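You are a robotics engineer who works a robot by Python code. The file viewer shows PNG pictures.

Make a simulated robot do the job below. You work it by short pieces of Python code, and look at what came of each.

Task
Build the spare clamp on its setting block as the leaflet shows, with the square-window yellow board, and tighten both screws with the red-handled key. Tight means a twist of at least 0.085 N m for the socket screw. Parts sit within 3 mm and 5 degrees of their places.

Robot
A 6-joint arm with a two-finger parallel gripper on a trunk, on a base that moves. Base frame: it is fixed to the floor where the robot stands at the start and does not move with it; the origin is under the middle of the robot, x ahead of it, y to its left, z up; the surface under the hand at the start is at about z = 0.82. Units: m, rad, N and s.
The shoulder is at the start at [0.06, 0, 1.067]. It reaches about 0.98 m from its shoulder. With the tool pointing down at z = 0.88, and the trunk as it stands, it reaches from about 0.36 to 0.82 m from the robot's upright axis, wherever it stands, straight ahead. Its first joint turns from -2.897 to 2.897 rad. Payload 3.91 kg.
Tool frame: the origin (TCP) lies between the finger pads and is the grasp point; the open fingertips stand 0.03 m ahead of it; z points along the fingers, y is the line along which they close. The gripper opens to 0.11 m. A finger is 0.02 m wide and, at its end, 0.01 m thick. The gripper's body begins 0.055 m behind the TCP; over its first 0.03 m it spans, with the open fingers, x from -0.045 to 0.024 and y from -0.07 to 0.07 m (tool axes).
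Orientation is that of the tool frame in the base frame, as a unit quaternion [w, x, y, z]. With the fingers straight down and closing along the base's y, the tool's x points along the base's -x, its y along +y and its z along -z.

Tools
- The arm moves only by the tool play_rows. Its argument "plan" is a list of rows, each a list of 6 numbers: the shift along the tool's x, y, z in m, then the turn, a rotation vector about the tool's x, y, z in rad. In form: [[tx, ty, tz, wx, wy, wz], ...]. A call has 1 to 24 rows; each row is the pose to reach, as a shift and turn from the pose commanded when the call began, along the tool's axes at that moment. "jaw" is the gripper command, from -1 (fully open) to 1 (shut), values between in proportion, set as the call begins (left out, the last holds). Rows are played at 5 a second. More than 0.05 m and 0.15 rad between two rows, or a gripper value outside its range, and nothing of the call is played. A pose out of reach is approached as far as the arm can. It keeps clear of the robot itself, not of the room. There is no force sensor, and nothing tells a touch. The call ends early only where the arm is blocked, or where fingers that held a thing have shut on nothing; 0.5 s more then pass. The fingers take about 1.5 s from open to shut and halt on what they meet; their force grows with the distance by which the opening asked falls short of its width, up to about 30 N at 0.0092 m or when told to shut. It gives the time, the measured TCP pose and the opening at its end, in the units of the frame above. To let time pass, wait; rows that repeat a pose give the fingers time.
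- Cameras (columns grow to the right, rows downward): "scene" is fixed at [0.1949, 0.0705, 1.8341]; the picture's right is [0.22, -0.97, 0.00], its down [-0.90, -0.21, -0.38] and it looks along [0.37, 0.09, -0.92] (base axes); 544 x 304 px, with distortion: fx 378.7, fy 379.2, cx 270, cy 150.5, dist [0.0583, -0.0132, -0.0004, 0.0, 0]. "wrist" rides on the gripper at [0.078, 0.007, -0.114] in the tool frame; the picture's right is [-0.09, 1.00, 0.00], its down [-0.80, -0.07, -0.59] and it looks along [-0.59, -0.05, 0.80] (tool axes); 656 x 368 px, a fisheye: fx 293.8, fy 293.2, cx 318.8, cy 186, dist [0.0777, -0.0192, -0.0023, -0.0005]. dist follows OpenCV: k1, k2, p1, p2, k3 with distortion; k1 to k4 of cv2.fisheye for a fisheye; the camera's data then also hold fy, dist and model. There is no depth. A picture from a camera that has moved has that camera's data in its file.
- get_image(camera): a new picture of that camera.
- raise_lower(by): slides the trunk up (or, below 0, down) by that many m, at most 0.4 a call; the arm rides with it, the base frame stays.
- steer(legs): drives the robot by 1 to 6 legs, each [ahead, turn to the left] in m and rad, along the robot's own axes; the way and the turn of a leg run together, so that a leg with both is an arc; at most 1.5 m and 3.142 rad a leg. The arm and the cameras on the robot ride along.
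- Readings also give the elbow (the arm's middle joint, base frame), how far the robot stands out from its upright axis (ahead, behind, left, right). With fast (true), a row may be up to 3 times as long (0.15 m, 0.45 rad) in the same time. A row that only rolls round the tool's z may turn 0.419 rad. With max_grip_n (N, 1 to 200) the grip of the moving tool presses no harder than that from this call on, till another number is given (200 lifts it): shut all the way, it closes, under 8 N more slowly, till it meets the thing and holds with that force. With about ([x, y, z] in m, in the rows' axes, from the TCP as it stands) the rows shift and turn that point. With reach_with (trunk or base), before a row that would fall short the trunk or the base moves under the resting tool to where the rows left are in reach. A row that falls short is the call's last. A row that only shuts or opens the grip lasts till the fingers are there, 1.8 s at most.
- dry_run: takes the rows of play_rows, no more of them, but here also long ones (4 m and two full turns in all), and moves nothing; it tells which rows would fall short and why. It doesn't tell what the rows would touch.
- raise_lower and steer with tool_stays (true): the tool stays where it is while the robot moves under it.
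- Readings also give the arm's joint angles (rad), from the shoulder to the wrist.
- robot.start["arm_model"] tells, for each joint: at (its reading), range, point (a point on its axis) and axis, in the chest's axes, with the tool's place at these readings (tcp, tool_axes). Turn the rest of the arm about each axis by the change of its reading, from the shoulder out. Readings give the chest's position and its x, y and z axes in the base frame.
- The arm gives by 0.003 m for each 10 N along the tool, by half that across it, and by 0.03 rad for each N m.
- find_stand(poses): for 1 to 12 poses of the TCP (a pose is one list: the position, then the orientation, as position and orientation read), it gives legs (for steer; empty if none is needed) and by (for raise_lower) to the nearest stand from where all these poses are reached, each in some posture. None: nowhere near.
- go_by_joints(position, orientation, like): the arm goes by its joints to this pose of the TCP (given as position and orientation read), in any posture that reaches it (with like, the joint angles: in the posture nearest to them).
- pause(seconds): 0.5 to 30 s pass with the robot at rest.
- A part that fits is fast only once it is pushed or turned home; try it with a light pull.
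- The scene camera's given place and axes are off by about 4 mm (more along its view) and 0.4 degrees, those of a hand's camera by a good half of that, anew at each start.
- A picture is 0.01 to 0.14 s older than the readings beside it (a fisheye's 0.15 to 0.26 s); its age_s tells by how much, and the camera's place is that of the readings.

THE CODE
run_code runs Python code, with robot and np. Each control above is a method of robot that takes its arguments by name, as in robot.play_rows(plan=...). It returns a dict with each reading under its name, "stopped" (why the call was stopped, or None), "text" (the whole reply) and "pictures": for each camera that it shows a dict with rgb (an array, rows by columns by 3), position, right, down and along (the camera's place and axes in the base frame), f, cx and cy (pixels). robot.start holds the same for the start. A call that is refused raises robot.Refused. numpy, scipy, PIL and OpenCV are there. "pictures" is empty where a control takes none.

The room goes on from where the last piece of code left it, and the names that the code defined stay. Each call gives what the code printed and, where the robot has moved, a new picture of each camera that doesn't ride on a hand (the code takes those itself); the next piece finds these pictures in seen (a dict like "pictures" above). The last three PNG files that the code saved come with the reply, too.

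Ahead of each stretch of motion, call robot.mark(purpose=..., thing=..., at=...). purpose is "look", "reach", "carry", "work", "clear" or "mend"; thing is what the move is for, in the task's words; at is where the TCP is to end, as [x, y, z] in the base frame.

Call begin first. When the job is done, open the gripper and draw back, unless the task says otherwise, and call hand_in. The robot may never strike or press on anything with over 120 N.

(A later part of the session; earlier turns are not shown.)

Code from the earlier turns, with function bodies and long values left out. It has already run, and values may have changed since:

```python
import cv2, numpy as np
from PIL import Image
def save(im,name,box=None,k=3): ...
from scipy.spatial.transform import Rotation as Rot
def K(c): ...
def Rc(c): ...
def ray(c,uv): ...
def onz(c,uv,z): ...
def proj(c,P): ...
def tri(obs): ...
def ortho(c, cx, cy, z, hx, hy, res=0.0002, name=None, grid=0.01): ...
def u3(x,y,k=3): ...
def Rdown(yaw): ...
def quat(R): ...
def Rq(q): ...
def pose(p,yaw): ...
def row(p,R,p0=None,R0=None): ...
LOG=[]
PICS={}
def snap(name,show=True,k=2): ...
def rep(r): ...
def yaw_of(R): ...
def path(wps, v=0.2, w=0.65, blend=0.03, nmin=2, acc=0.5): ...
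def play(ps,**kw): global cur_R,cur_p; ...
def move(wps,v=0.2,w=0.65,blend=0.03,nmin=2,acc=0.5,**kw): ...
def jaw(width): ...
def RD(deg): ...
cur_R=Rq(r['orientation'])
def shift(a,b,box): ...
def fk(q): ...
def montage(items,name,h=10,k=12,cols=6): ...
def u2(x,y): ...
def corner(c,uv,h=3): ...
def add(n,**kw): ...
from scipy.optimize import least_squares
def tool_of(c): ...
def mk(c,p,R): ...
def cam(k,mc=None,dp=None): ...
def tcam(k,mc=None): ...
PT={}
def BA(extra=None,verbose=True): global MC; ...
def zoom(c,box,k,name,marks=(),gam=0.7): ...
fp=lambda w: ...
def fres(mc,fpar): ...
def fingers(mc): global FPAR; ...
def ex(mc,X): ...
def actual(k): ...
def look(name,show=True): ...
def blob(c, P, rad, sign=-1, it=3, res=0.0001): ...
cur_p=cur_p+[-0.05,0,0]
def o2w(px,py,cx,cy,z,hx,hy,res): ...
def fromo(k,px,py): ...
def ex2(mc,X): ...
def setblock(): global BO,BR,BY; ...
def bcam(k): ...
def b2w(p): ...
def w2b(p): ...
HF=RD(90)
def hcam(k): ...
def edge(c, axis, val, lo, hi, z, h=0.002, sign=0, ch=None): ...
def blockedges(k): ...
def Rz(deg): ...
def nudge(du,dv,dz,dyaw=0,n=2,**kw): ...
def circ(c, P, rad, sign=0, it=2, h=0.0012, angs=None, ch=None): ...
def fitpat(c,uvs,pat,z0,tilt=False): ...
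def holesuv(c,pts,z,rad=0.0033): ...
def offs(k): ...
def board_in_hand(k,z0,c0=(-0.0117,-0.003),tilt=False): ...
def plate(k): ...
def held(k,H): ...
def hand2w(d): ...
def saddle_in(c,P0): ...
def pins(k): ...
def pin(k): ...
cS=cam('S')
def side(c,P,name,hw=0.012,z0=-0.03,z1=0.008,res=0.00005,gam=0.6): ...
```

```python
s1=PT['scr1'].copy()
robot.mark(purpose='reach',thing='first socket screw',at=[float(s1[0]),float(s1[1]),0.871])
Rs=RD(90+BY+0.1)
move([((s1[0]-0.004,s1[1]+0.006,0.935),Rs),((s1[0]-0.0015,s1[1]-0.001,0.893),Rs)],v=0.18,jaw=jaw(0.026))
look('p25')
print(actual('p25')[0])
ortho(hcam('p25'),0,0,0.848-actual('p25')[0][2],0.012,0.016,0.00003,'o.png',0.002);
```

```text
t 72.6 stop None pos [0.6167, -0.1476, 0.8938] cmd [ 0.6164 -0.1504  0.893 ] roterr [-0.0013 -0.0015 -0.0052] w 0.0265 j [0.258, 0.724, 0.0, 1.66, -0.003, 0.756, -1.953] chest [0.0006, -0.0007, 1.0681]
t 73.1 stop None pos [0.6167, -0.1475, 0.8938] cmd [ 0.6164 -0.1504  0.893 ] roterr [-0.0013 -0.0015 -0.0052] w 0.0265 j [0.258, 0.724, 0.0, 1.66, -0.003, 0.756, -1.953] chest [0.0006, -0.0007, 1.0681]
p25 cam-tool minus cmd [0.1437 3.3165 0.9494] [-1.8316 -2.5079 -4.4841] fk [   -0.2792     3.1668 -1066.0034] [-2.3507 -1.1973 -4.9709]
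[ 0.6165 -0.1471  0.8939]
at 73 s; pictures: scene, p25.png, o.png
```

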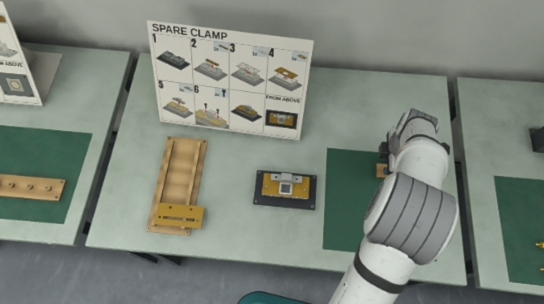

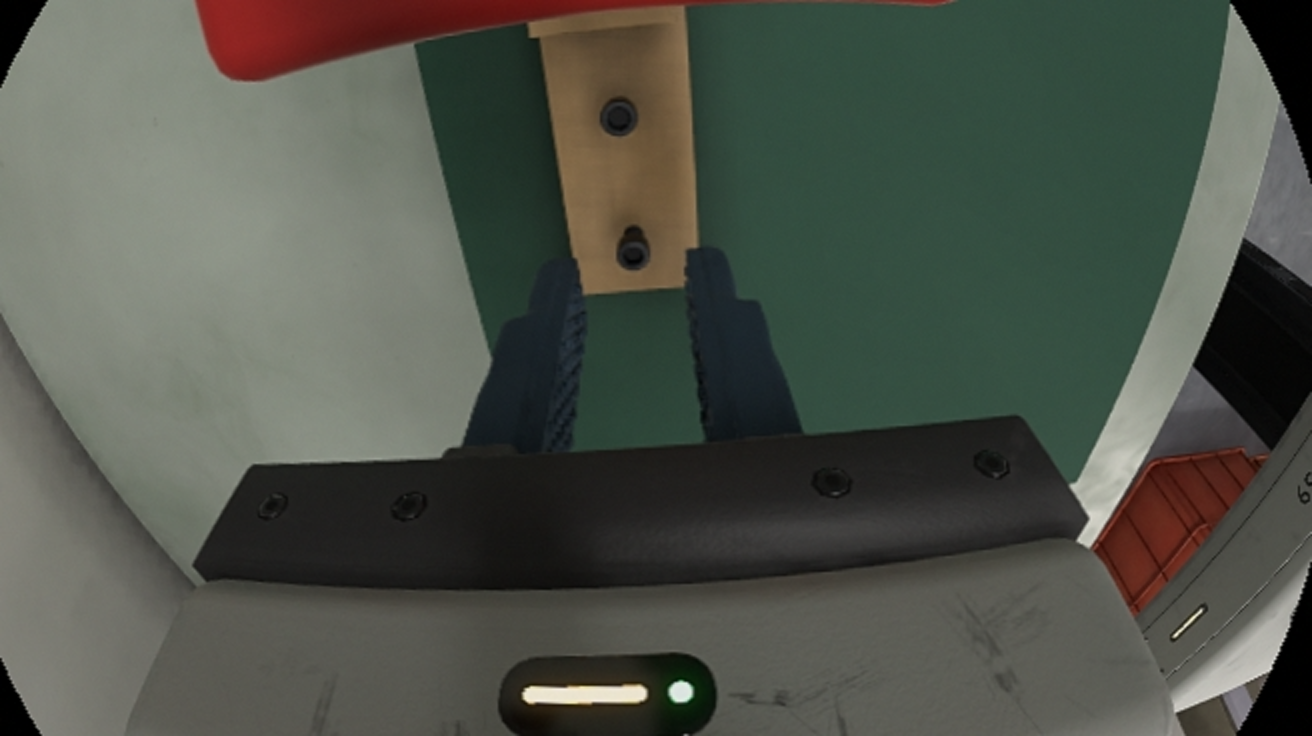

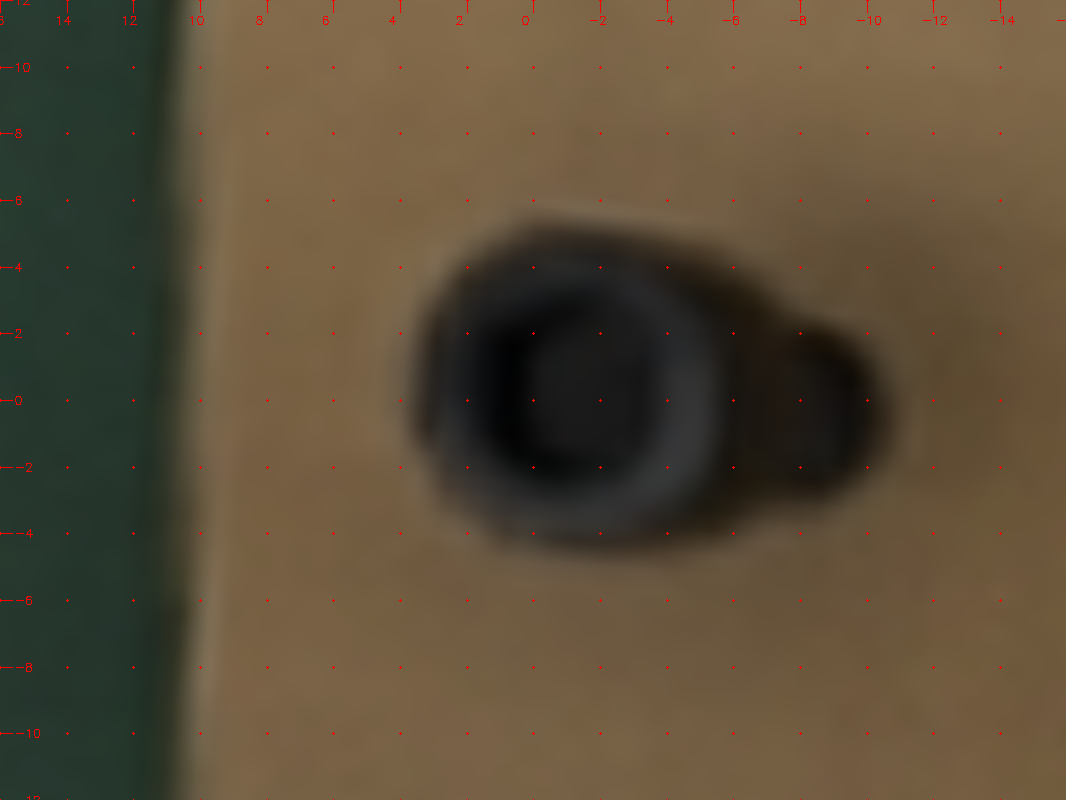

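```python
move([(cur_p+hand2w((0.0003,-0.001,-0.0228)),cur_R)],v=0.06,jaw=jaw(0.02))
play([(cur_p,cur_R)],jaw=1,max_grip_n=15)
c=snap('p26',False)
robot.mark(purpose='carry',thing='first socket screw',at=[float(v) for v in b2w((0.028,0.028,0.902))])
move([(cur_p+[0,0,0.03],cur_R)],v=0.06)
look('p27',False)
Image.fromarray(np.hstack([side(hcam(k),np.array([0,0,-0.023]),None,z0=-0.036) for k in ('p26','p27')])).save('sd.png')
zoom(PICS['p27'],(280,90,360,170),12,'z.png',gam=0.5)
```

```text
t 74.2 stop None pos [0.6182, -0.1496, 0.8697] cmd [ 0.6168 -0.1513  0.8702] roterr [ 0.0002 -0.0028 -0.0052] w 0.0202 j [0.262, 0.764, 0.0, 1.66, -0.003, 0.716, -1.957] chest [0.0006, -0.0007, 1.0682]
t 75.2 stop None pos [0.6177, -0.1497, 0.87] cmd [ 0.6168 -0.1513  0.8702] roterr [-0.0013 -0.0015 -0.0052] w 0.0093 j [0.262, 0.763, 0.0, 1.662, -0.003, 0.716, -1.957] chest [0.0006, -0.0007, 1.0682]
t 76.9 stop None pos [0.617, -0.1505, 0.9012] cmd [ 0.6168 -0.1513  0.9002] roterr [-0.0013 -0.0015 -0.0052] w 0.0093 j [0.264, 0.712, 0.0, 1.656, -0.003, 0.771, -1.958] chest [0.0007, -0.0007, 1.0681]
t 77.4 stop None pos [0.6168, -0.1506, 0.9012] cmd [ 0.6168 -0.1513  0.9002] roterr [-0.0013 -0.0015 -0.0052] w 0.0093 j [0.264, 0.712, 0.0, 1.656, -0.003, 0.771, -1.958] chest [0.0006, -0.0007, 1.0681]
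p27 cam-tool minus cmd [ 0.1029 -0.1899  0.0734] [-4.1319 -1.6411 -5.5963] fk [   -0.8905     0.5861 -1065.1649] [-2.6453 -2.1423 -6.0009]
at 77 s; pictures: scene, sd.png, z.png
```

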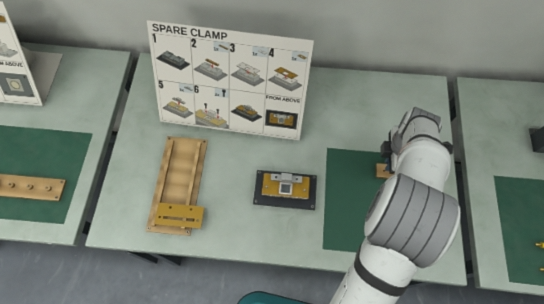

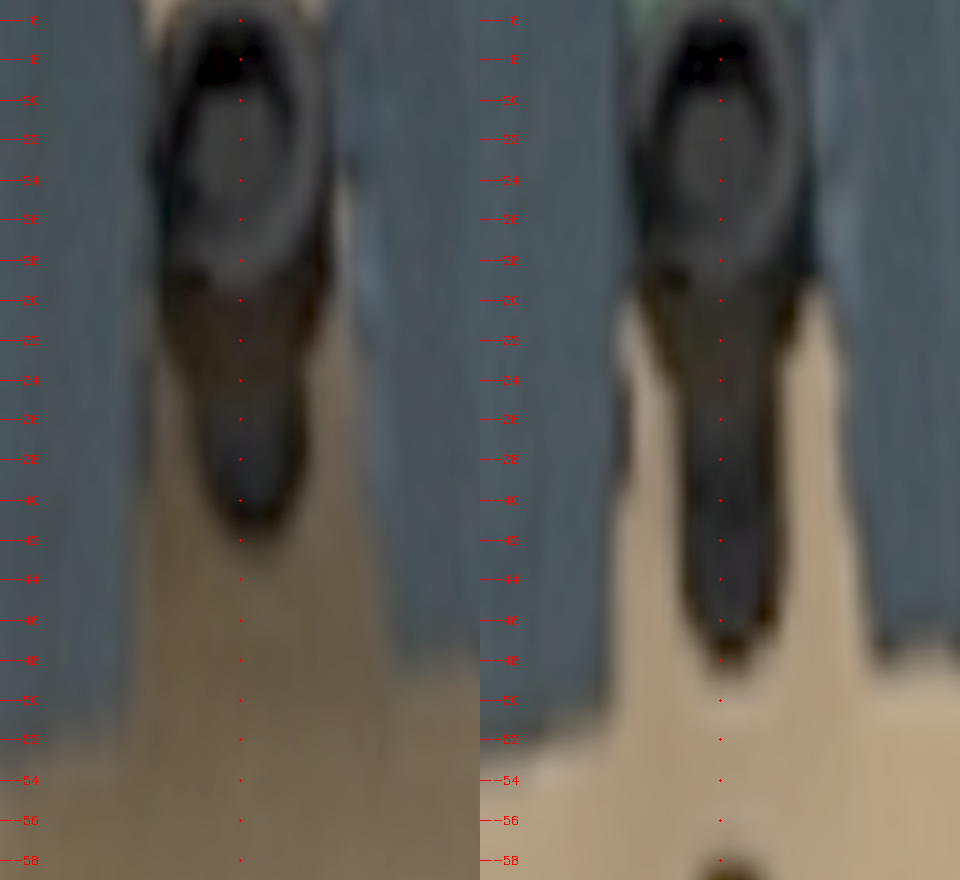

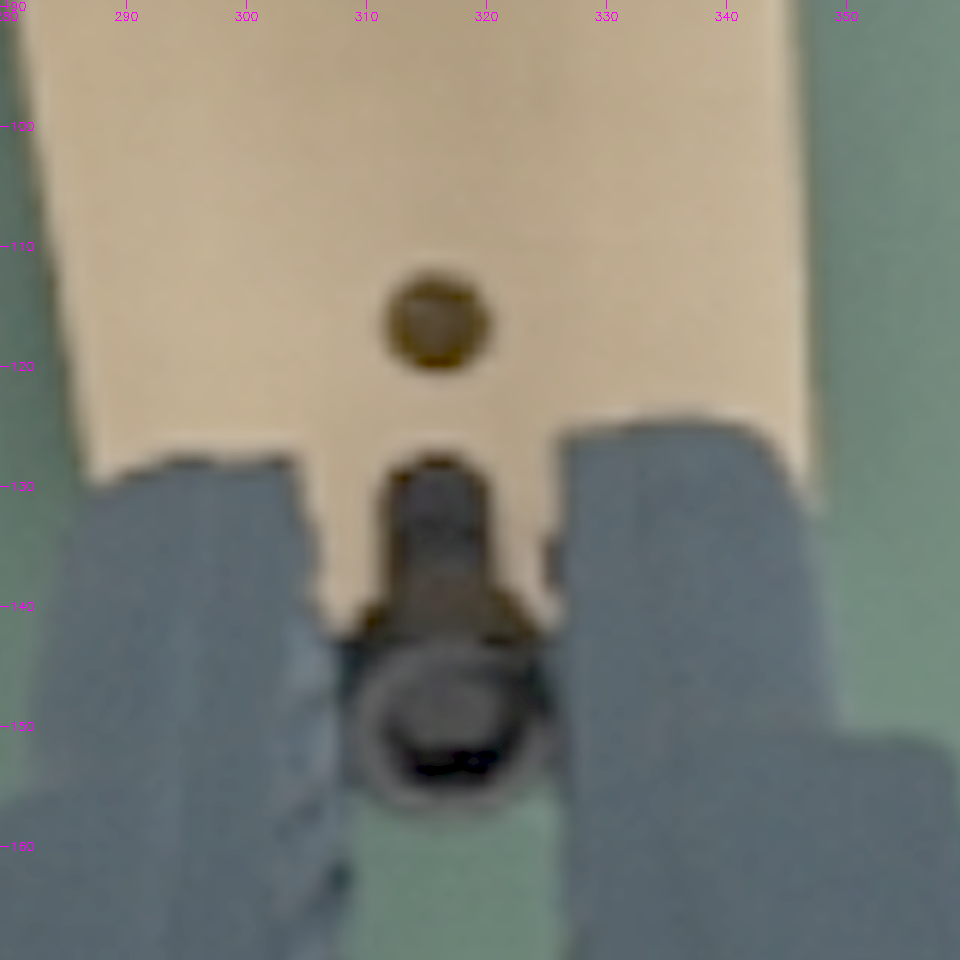

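```python
TIP=np.array([0.0004,0,-0.0437])
tg=b2w((0.028-0.0004,0.028,0.9175))-[0.0018,0.001,0]
move([(cur_p+[-0.008,0.025,0.05],Rs),(tg+[0,0,0.035],Rs),(tg,Rs)],v=0.16,blend=0.03)
look('p28',False)
def hole_vs_tip(k,v,TIP,show='o.png'):
    c=bcam(k); p,R=actual(k); t=w2b(p+R@HF.T@TIP)
    P,d=circ(c,(0.028,v,0.869),0.0034,1,it=3,h=0.0018,angs=np.arange(170,371,8))
    print('hole',P*1000,d*1000,'tip',t*1000,'need',(P-t)*1000)
    ortho(c,0.028,v,0.869,0.014,0.02,0.00004,show,0.002); return P-t
dd=hole_vs_tip('p28',0.028,TIP)
zoom(PICS['p28'],(280,90,360,170),12,'z.png',gam=0.5)
```

```text
t 80.7 stop None pos [0.519, 0.1406, 0.9185] cmd [0.5176 0.1368 0.9175] roterr [-0.0013 -0.0015 -0.0052] w 0.0093 j [-0.297, 0.51, 0.0, 1.997, -0.005, 0.637, -1.396] chest [0.0005, -0.0006, 1.0682]
t 81.2 stop None pos [0.5191, 0.1405, 0.9186] cmd [0.5176 0.1368 0.9175] roterr [-0.0013 -0.0015 -0.0052] w 0.0093 j [-0.297, 0.508, 0.0, 1.997, -0.003, 0.637, -1.396] chest [0.0006, -0.0006, 1.0681]
p28 cam-tool minus cmd [2.0825 2.4088 0.0613] [-1.7074 -1.7987 -5.4157] fk [   -0.6477     2.6606 -1066.2908] [-1.7559 -0.2836 -6.7561]
hole [ 28.7644  28.9019 869.    ] 6.513146420426369 tip [ 28.5301  29.2747 873.8621] need [ 0.2343 -0.3729 -4.8621]
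at 81 s; pictures: scene, o.png, z.png
```

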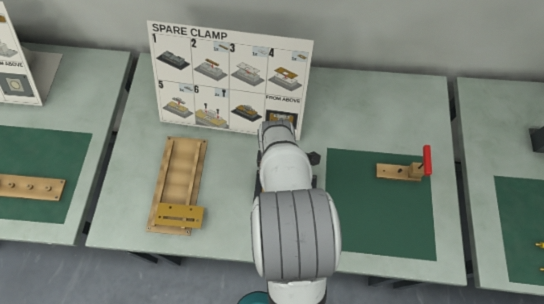

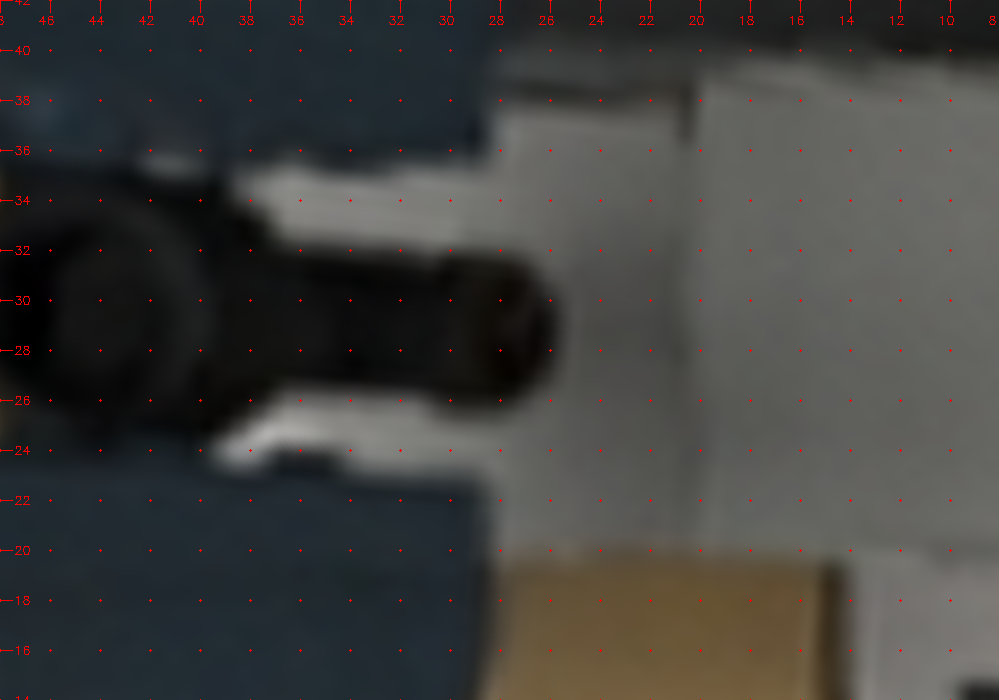

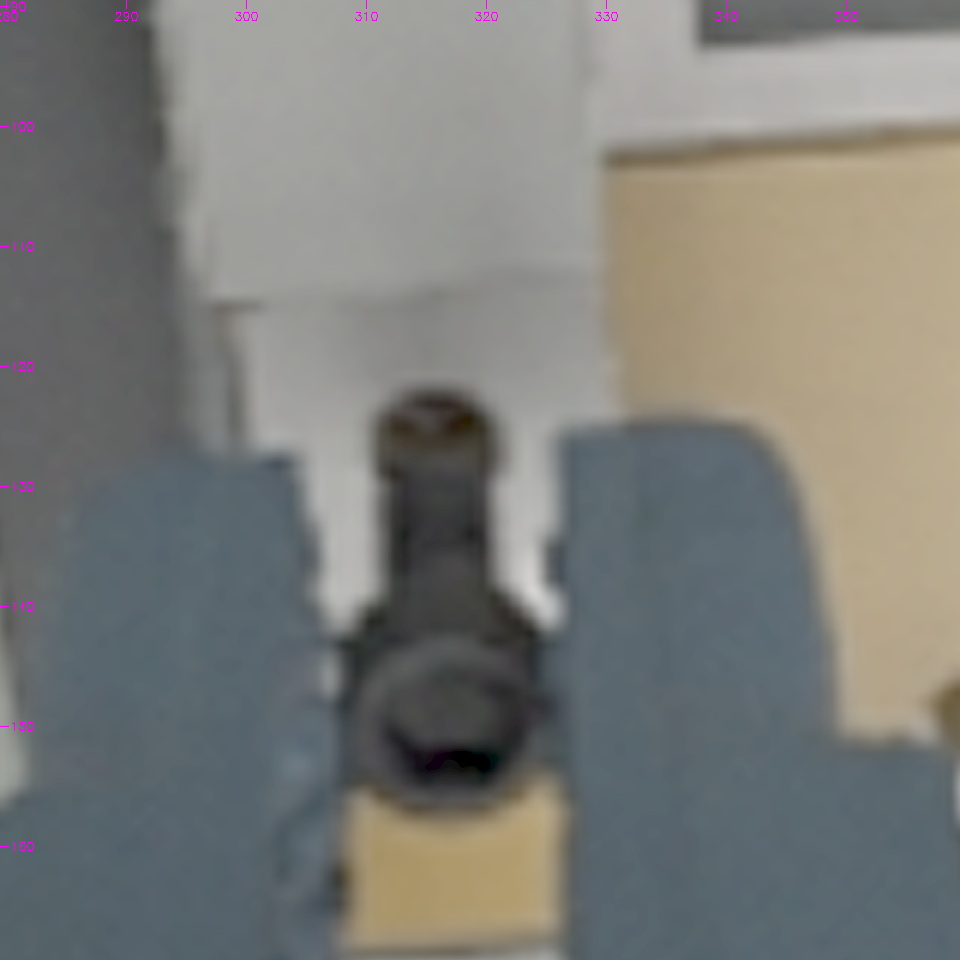

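```python
p0=cur_p+BR@np.array([0.0001,-0.0003,0]); R0=cur_R
play([(p0-[0,0,d],R0) for d in (0.001,0.003,0.006,0.009,0.012,0.0145,0.016,0.017)])
look('p29',False)
p,R=actual('p29'); print(w2b(p+R@HF.T@TIP))
print(circ(bcam('p28'),(0.028,-0.028,0.869),0.0034,1,it=3,h=0.0018),circ(bcam('p29'),(0.028,-0.028,0.869),0.0034,1,it=3,h=0.0018))
zoom(PICS['p29'],(280,90,360,170),12,'z.png',gam=0.5)
ortho(bcam('p29'),0.012,0,0.869,0.04,0.07,0.0001,'o.png',0.005);
```

```text
t 82.9 stop None pos [0.5186, 0.1377, 0.901] cmd [0.5177 0.1366 0.9005] roterr [ 0.0002 -0.0028 -0.0052] w 0.0093 j [-0.293, 0.541, 0.0, 1.998, -0.005, 0.6, -1.4] chest [0.0004, -0.0007, 1.0682]
t 83.4 stop None pos [0.5188, 0.1378, 0.9009] cmd [0.5177 0.1366 0.9005] roterr [ 0.0002 -0.0028 -0.0052] w 0.0091 j [-0.293, 0.543, 0.0, 1.998, -0.005, 0.6, -1.4] chest [0.0004, -0.0007, 1.0682]
p29 cam-tool minus cmd [2.3695 1.7876 0.5567] [-1.7668 -1.7913 -5.747 ] fk [    1.3524     1.3686 -1066.2899] [-2.4613 -1.5386 -5.0469]
[0.0288 0.0283 0.8574]
(array([ 0.0285, -0.0268,  0.869 ]), np.float64(0.006881365056560556)) (array([ 0.0276, -0.0269,  0.869 ]), np.float64(0.0068847159314121))
at 83 s; pictures: scene, z.png, o.png
```

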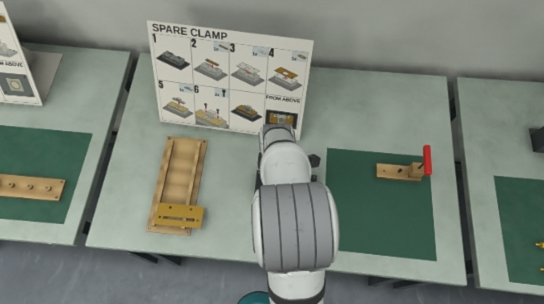

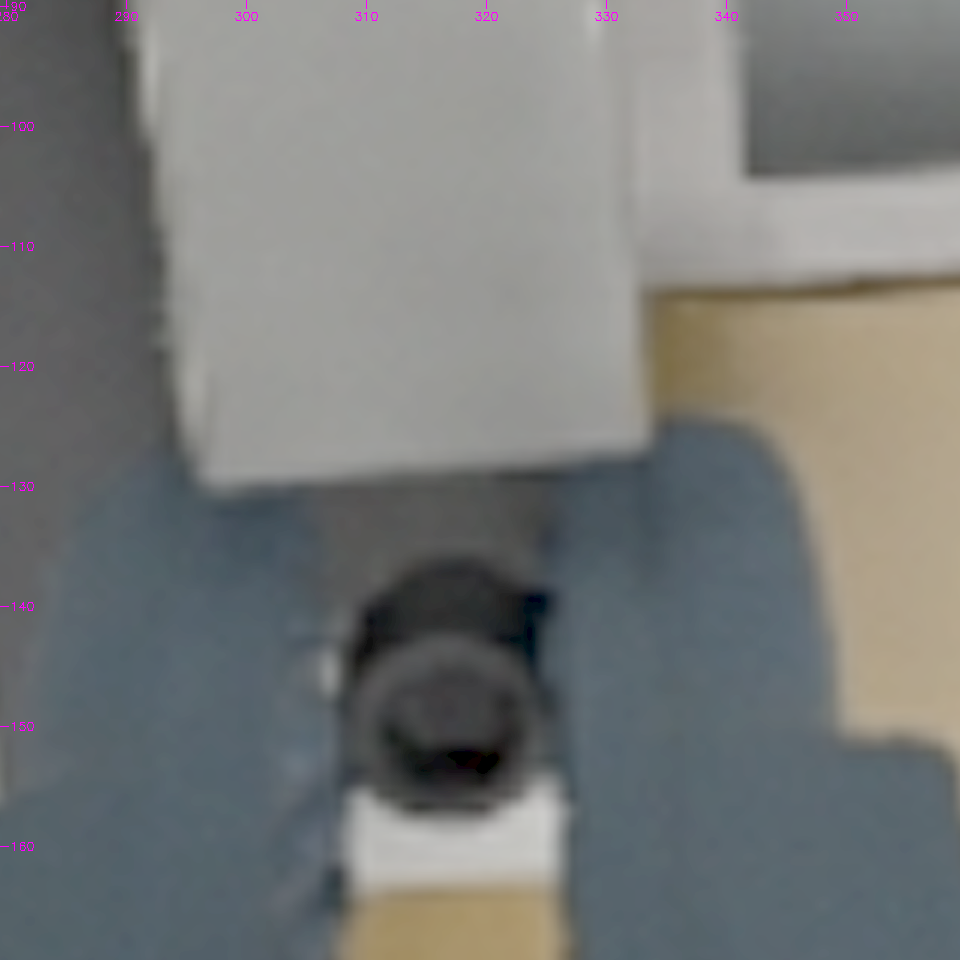

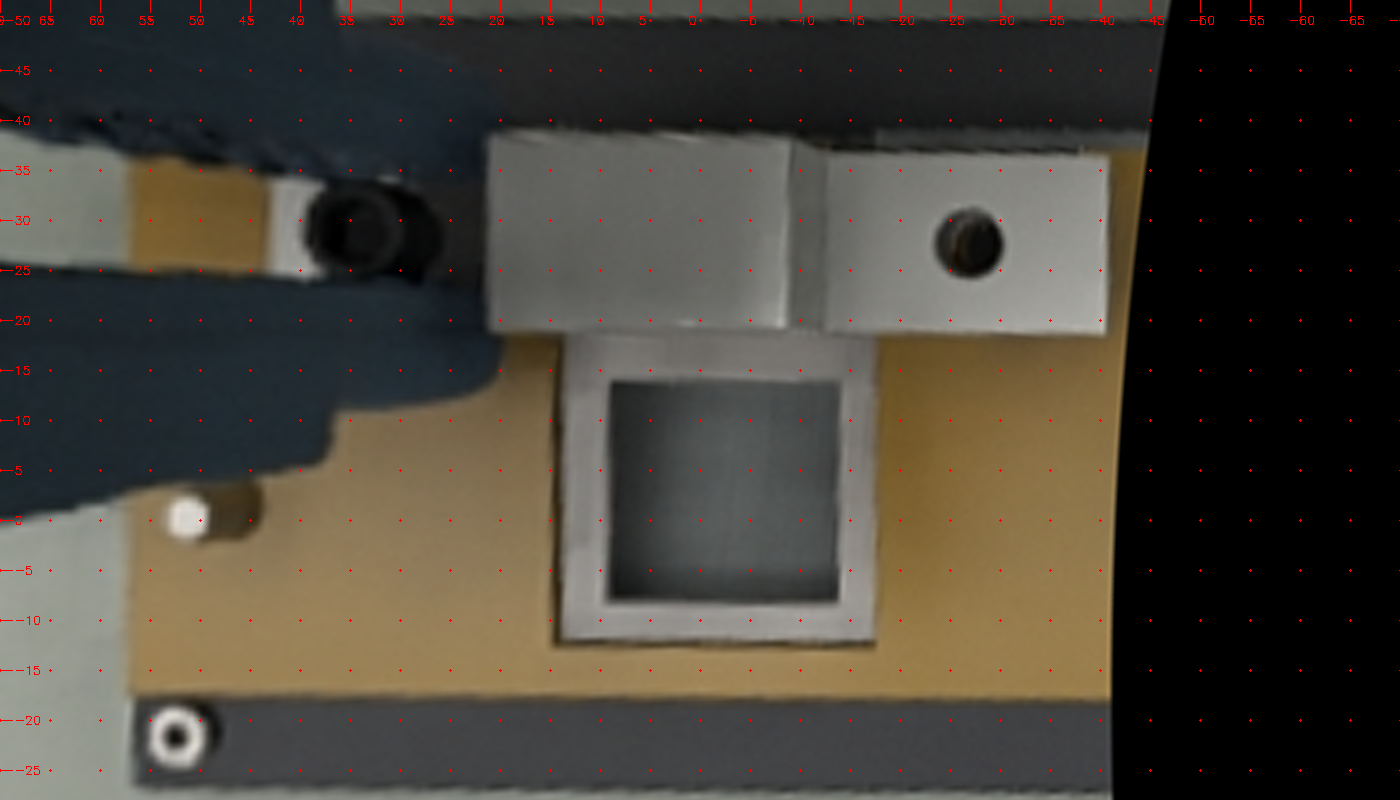

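```python
nudge(-0.6,0.1,-0.7)
robot.mark(purpose='clear',thing='first socket screw',at=[0.523,0.11,0.945])
play([(cur_p,cur_R)],jaw=jaw(0.024))
move([(cur_p+[0,0,0.03],cur_R),(cur_p+[0.004,-0.022,0.042],cur_R)],v=0.12,blend=0.01)
look('p30',False); plate('p30'); pin('p30')
print(circ(bcam('p30'),(0.028,-0.028,0.869),0.0034,1,it=3,h=0.0018))
ortho(bcam('p30'),0.012,0,0.869,0.04,0.07,0.0001,'o.png',0.005);
s2=PT['scr2'].copy()
robot.mark(purpose='reach',thing='second socket screw',at=[float(s2[0]),float(s2[1]),0.871])
move([((s2[0]-0.003,s2[1]+0.004,0.935),Rs),((s2[0]-0.001,s2[1]-0.0015,0.895),Rs)],v=0.18,jaw=jaw(0.024))
look('p31')
print(actual('p31')[0])
ortho(hcam('p31'),0,0,0.848-actual('p31')[0][2],0.012,0.016,0.00003,'o2.png',0.002);
```

```text
t 83.9 stop None pos [0.5187, 0.1377, 0.9009] cmd [0.5171 0.1366 0.8998] roterr [ 0.0002 -0.0028 -0.0052] w 0.0091 j [-0.293, 0.541, 0.0, 1.998, -0.005, 0.599, -1.4] chest [0.0005, -0.0007, 1.0682]
t 85.1 stop None pos [0.5194, 0.1378, 0.899] cmd [0.5171 0.1366 0.8998] roterr [ 0.0002 -0.0028 -0.0052] w 0.0243 j [-0.293, 0.545, 0.0, 2.004, -0.005, 0.592, -1.398] chest [0.0006, -0.0006, 1.0681]
t 86.4 stop None pos [0.5217, 0.116, 0.9418] cmd [0.5211 0.1146 0.9418] roterr [-0.0011 -0.0043 -0.0067] w 0.0243 j [-0.248, 0.457, 0.0, 1.993, -0.003, 0.688, -1.447] chest [0.0005, -0.0007, 1.0681]
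t 86.9 stop None pos [0.5216, 0.1164, 0.9414] cmd [0.5211 0.1146 0.9418] roterr [-0.0013 -0.0015 -0.0067] w 0.0243 j [-0.248, 0.459, 0.0, 1.993, -0.003, 0.688, -1.445] chest [0.0006, -0.0006, 1.0681]
p30 cam-tool minus cmd [ 1.2849  1.7453 -0.3891] [-1.0439 -2.4728 -4.8457] fk [    0.3098     1.8913 -1066.1904] [-1.3785 -2.1637 -6.8452]
p30 back [np.float64(57.4), np.float64(57.4), np.float64(57.35), np.float64(52.0)] front [np.float64(-41.4), np.float64(-41.35), np.float64(-41.25)] far 85.55 end -60.55 chan 14.3
p30 block origin seen at [-0.636   0.8238  0.    ] 4.09
(array([ 0.0271, -0.0271,  0.869 ]), np.float64(0.006700884084653225))
t 90.1 stop None pos [0.6206, -0.1893, 0.8953] cmd [ 0.622  -0.1904  0.895 ] roterr [-0.0013 -0.0015 -0.0067] w 0.0243 j [0.326, 0.75, 0.0, 1.595, -0.002, 0.792, -2.021] chest [0.0006, -0.0007, 1.0681]
t 90.6 stop None pos [0.6206, -0.1893, 0.8955] cmd [ 0.622  -0.1904  0.895 ] roterr [-0.0013 -0.0015 -0.0067] w 0.0243 j [0.326, 0.75, 0.0, 1.595, -0.002, 0.792, -2.021] chest [0.0006, -0.0007, 1.0681]
p31 cam-tool minus cmd [-0.0987  0.3875 -0.1201] [-2.6465 -4.6464 -4.3643] fk [   -1.1846     0.3875 -1064.545 ] [-2.7683 -4.0816 -5.7452]
[ 0.6219 -0.19    0.8949]
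at 91 s; pictures: scene, o.png, p31.png, o2.png
```

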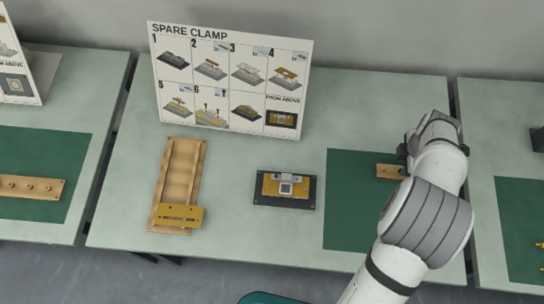

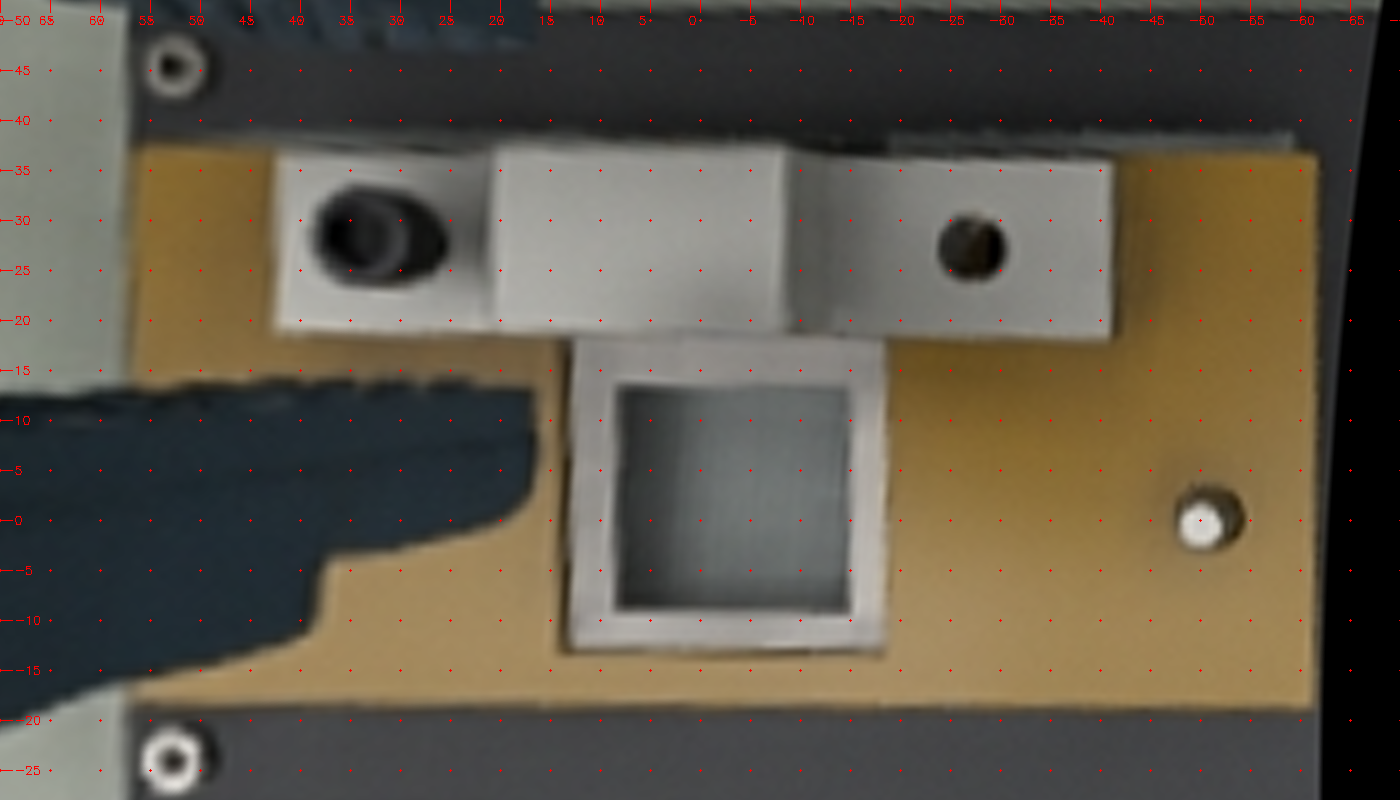

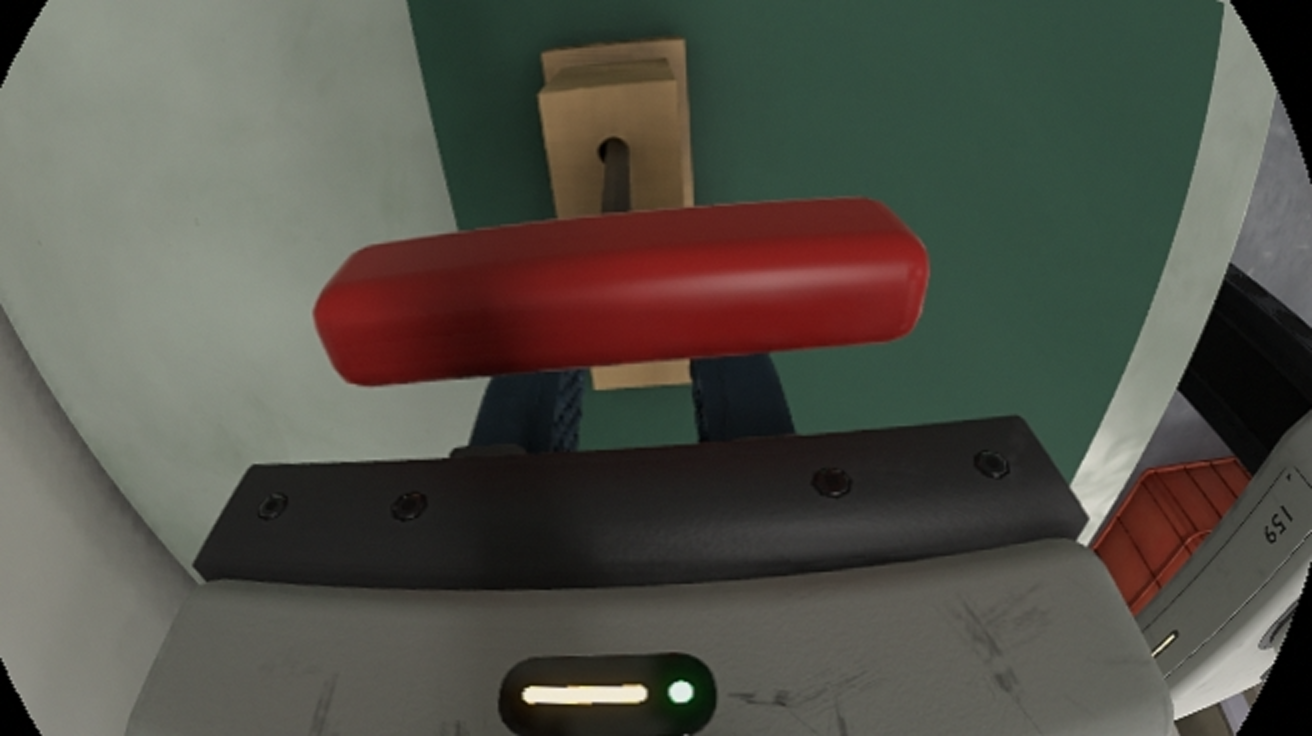

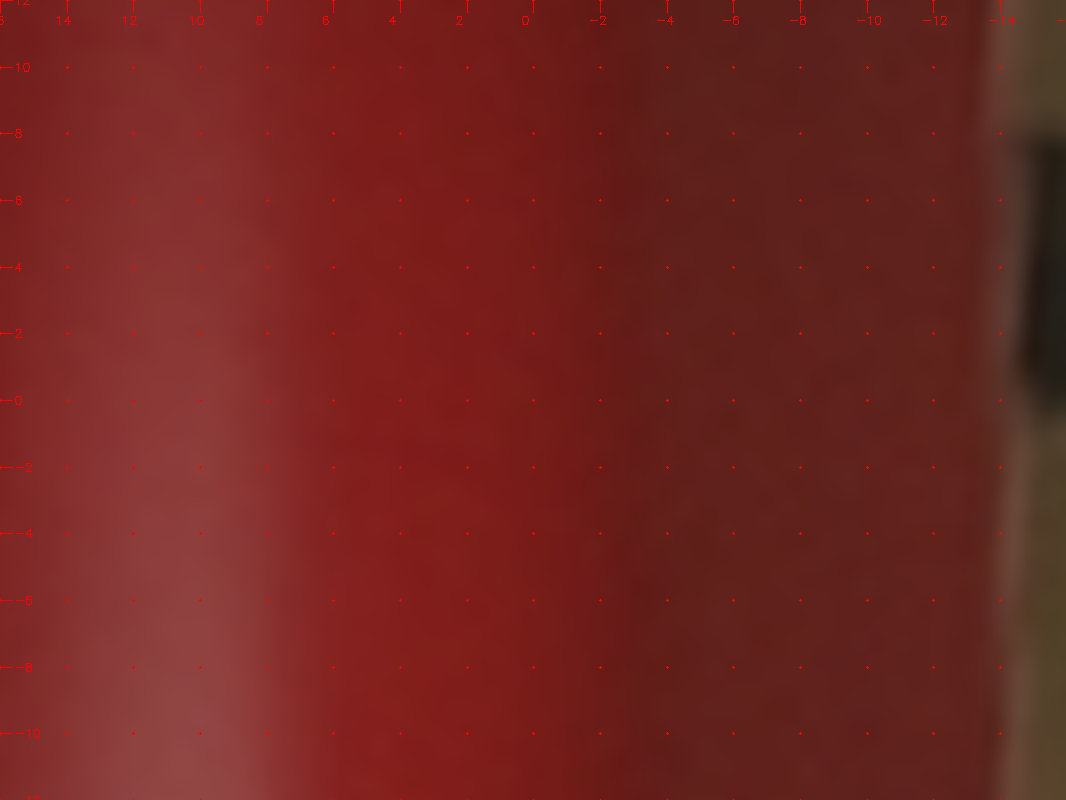

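```python
c25=cam('p25'); c31=cam('p31')
P2,d=circ(c25,onz(c25,u2(619,117),0.848),0.0048,1); print('screw2 in p25',P2,d)
for k in ('p25','p31','p2'):
    c=bcam(k); q=w2b(PT['rack1']); q2=w2b(PT['rack2'])
    print(k,'far end',edge(c,1,q[1],q2[0]+0.008,q[0]-0.008,0.8332,0.003,-1,ch=(1,-0.5,0)),'sides',edge(c,0,q[0],q[1]-(0.07 if k!='p31' else 0.119),q[1]-(0.04 if k!='p31' else 0.113),0.8332,0.003,-1,ch=(1,-0.5,0)),edge(c,0,q2[0],q[1]-(0.07 if k!='p31' else 0.115),q[1]-(0.04 if k!='p31' else 0.08),0.8332,0.003,1,ch=(1,-0.5,0)))
print(w2b(P2)*1000,w2b(actual('p31')[0])*1000)
def redpts(k):
    im=cv2.resize(PICS[k]['rgb'],None,fx=4,fy=4,interpolation=cv2.INTER_CUBIC).astype(float); m=(im[...,0]>1.9*im[...,1])&(im[...,0]>1.7*im[...,2])&(im[...,0]>25)
    uv=proj(cam(k),[(0.6285+a,-0.2275+b,z) for a in (-.05,.05,0) for b in (-.016,.016) for z in (0.915,0.948)]); lo=np.maximum((uv.min(0)*4).astype(int)-10,0); hi=(uv.max(0)*4).astype(int)+10
    mm=np.zeros_like(m); mm[lo[1]:hi[1],lo[0]:hi[0]]=m[lo[1]:hi[1],lo[0]:hi[0]]
    ct=max(cv2.findContours(mm.astype(np.uint8),cv2.RETR_EXTERNAL,cv2.CHAIN_APPROX_NONE)[0],key=len)[:,0]; ct=(ct+.5)/4-.5
    ct=ct[(ct[:,1]>2)&(ct[:,1]<215)]; return ct[::max(1,len(ct)//60)]
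RP={k:redpts(k) for k in ('p31','p25','p2','p1','p0')}
def sdf(P,x):
    q=np.abs((P-x[:3])@Rot.from_rotvec(x[3:6]).as_matrix())-(x[6:9]-x[9]); return np.linalg.norm(np.maximum(q,0),axis=-1)+np.minimum(q.max(-1),0)-x[9]
def silres(c,uv,x):
    d=ray(c,uv); t0=np.linalg.norm(x[:3]-c['position']); t=np.linspace(t0-0.05,t0+0.05,400)
    return sdf(c['position']+d[:,None]*t[None,:,None],x).min(1)/t0*294
s=least_squares(lambda x:np.concatenate([silres(cam(k),RP[k],x)*(0.3 if k in('p31','p25') else 1) for k in RP]),[0.6285,-0.2275,0.934,0,0,0.13,0.038,0.007,0.008,0.004],x_scale=1e-3,loss='soft_l1')
KEY=s.x; print(KEY,np.degrees(KEY[3:6]),np.std(s.fun),w2b(KEY[:3]))
zoom(PICS['p31'],(280,55,340,115),14,'z.png',gam=0.5)
ortho(bcam('p31'),*w2b((0.6278,-0.2284,0.878)),0.02,0.02,0.00005,'o.png',0.002);
```

```text
screw2 in p25 [ 0.6221 -0.1883  0.848 ] 0.010175871477386675
p25 far end -248.78 sides 107.45 67.45
p31 far end -251.28 sides 107.65 68.2
p2 far end -249.53 sides 108.4 68.1
[  87.353  -308.6695  848.    ] [  86.9399 -310.296   894.8799]
[ 0.6263 -0.2268  0.9356  0.0019  0.0087  0.1384  0.0402  0.0077  0.0109  0.0062] [0.1075 0.4998 7.9304] 0.5014176914079445 [ 0.0865 -0.3473  0.9356]
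at 91 s; pictures: z.png, o.png
```

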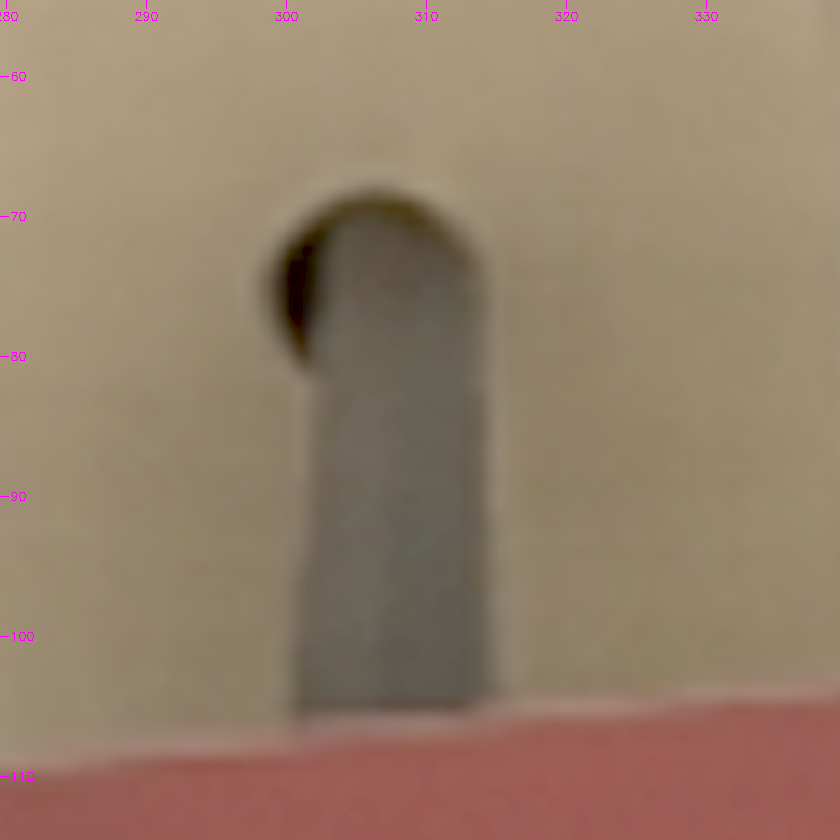

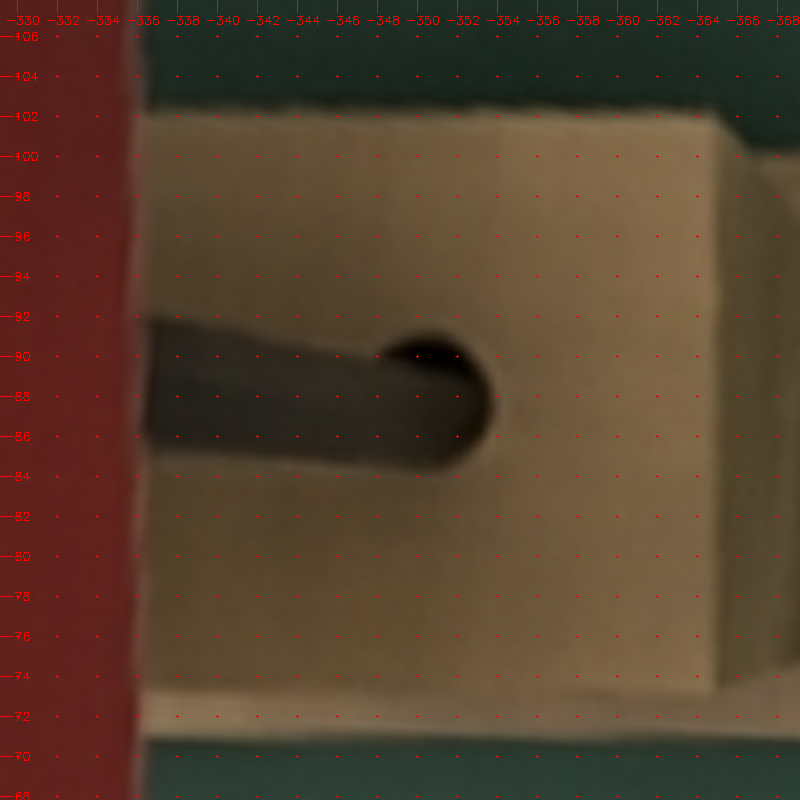

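```python
move([(cur_p+hand2w((0.0006,0.002,-0.006)),cur_R),(cur_p+hand2w((0.0003,0.002,-0.0248)),cur_R)],v=0.06,jaw=jaw(0.02))
play([(cur_p,cur_R)],jaw=1,max_grip_n=15)
c=snap('p32')
if 0.008<LOG[-1]['gripper_width']<0.011:
    robot.mark(purpose='carry',thing='second socket screw',at=[float(v) for v in b2w((0.028,-0.027,0.90))])
    move([(cur_p+[0,0,0.03],cur_R)],v=0.06)
    tg=b2w((0.028-0.0004,-0.028+0.001,0.923))-[0.0018,0.0015,0]
    move([(cur_p+[-0.008,0.025,0.045],Rs),(tg+[0,0,0.025],Rs),(tg,Rs)],v=0.16,blend=0.03)
    look('p33',False)
    Image.fromarray(np.hstack([side(hcam(k),np.array([0,0,-0.023]),None,z0=-0.036) for k in ('p27','p33')])).save('sd.png')
    zoom(PICS['p33'],(280,90,360,170),12,'z.png',gam=0.5)
```

```text
t 91.9 stop None pos [0.6224, -0.1871, 0.8694] cmd [ 0.6221 -0.1883  0.8702] roterr [-0.0013 -0.0015 -0.0067] w 0.0203 j [0.321, 0.792, 0.0, 1.6, -0.002, 0.747, -2.018] chest [0.0007, -0.0007, 1.0682]
t 92.9 stop None pos [0.6223, -0.1873, 0.8695] cmd [ 0.6221 -0.1883  0.8702] roterr [-0.0013 -0.0015 -0.0067] w 0.0092 j [0.321, 0.792, 0.0, 1.6, -0.002, 0.747, -2.016] chest [0.0006, -0.0007, 1.0682]
t 94.3 stop None pos [0.6217, -0.1876, 0.9006] cmd [ 0.6221 -0.1883  0.9002] roterr [-0.0013 -0.0015 -0.0067] w 0.0093 j [0.321, 0.744, 0.0, 1.593, -0.002, 0.801, -2.016] chest [0.0006, -0.0007, 1.0682]
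t 97.6 stop None pos [0.525, 0.0829, 0.9226] cmd [0.5247 0.0818 0.923 ] roterr [-0.0013 -0.0015 -0.0067] w 0.0093 j [-0.18, 0.487, 0.0, 2.012, -0.005, 0.641, -1.513] chest [0.0006, -0.0007, 1.0682]
t 98.1 stop None pos [0.5252, 0.0828, 0.9226] cmd [0.5247 0.0818 0.923 ] roterr [-0.0013 -0.0015 -0.0067] w 0.0093 j [-0.18, 0.487, 0.0, 2.012, -0.003, 0.641, -1.515] chest [0.0006, -0.0006, 1.0681]
p33 cam-tool minus cmd [1.9099 1.0118 0.2673] [-2.897  -2.2828 -5.0855] fk [    0.545      2.5047 -1065.5773] [-1.412  -2.0442 -4.7643]
at 98 s; pictures: scene, p32.png, sd.png, z.png
```

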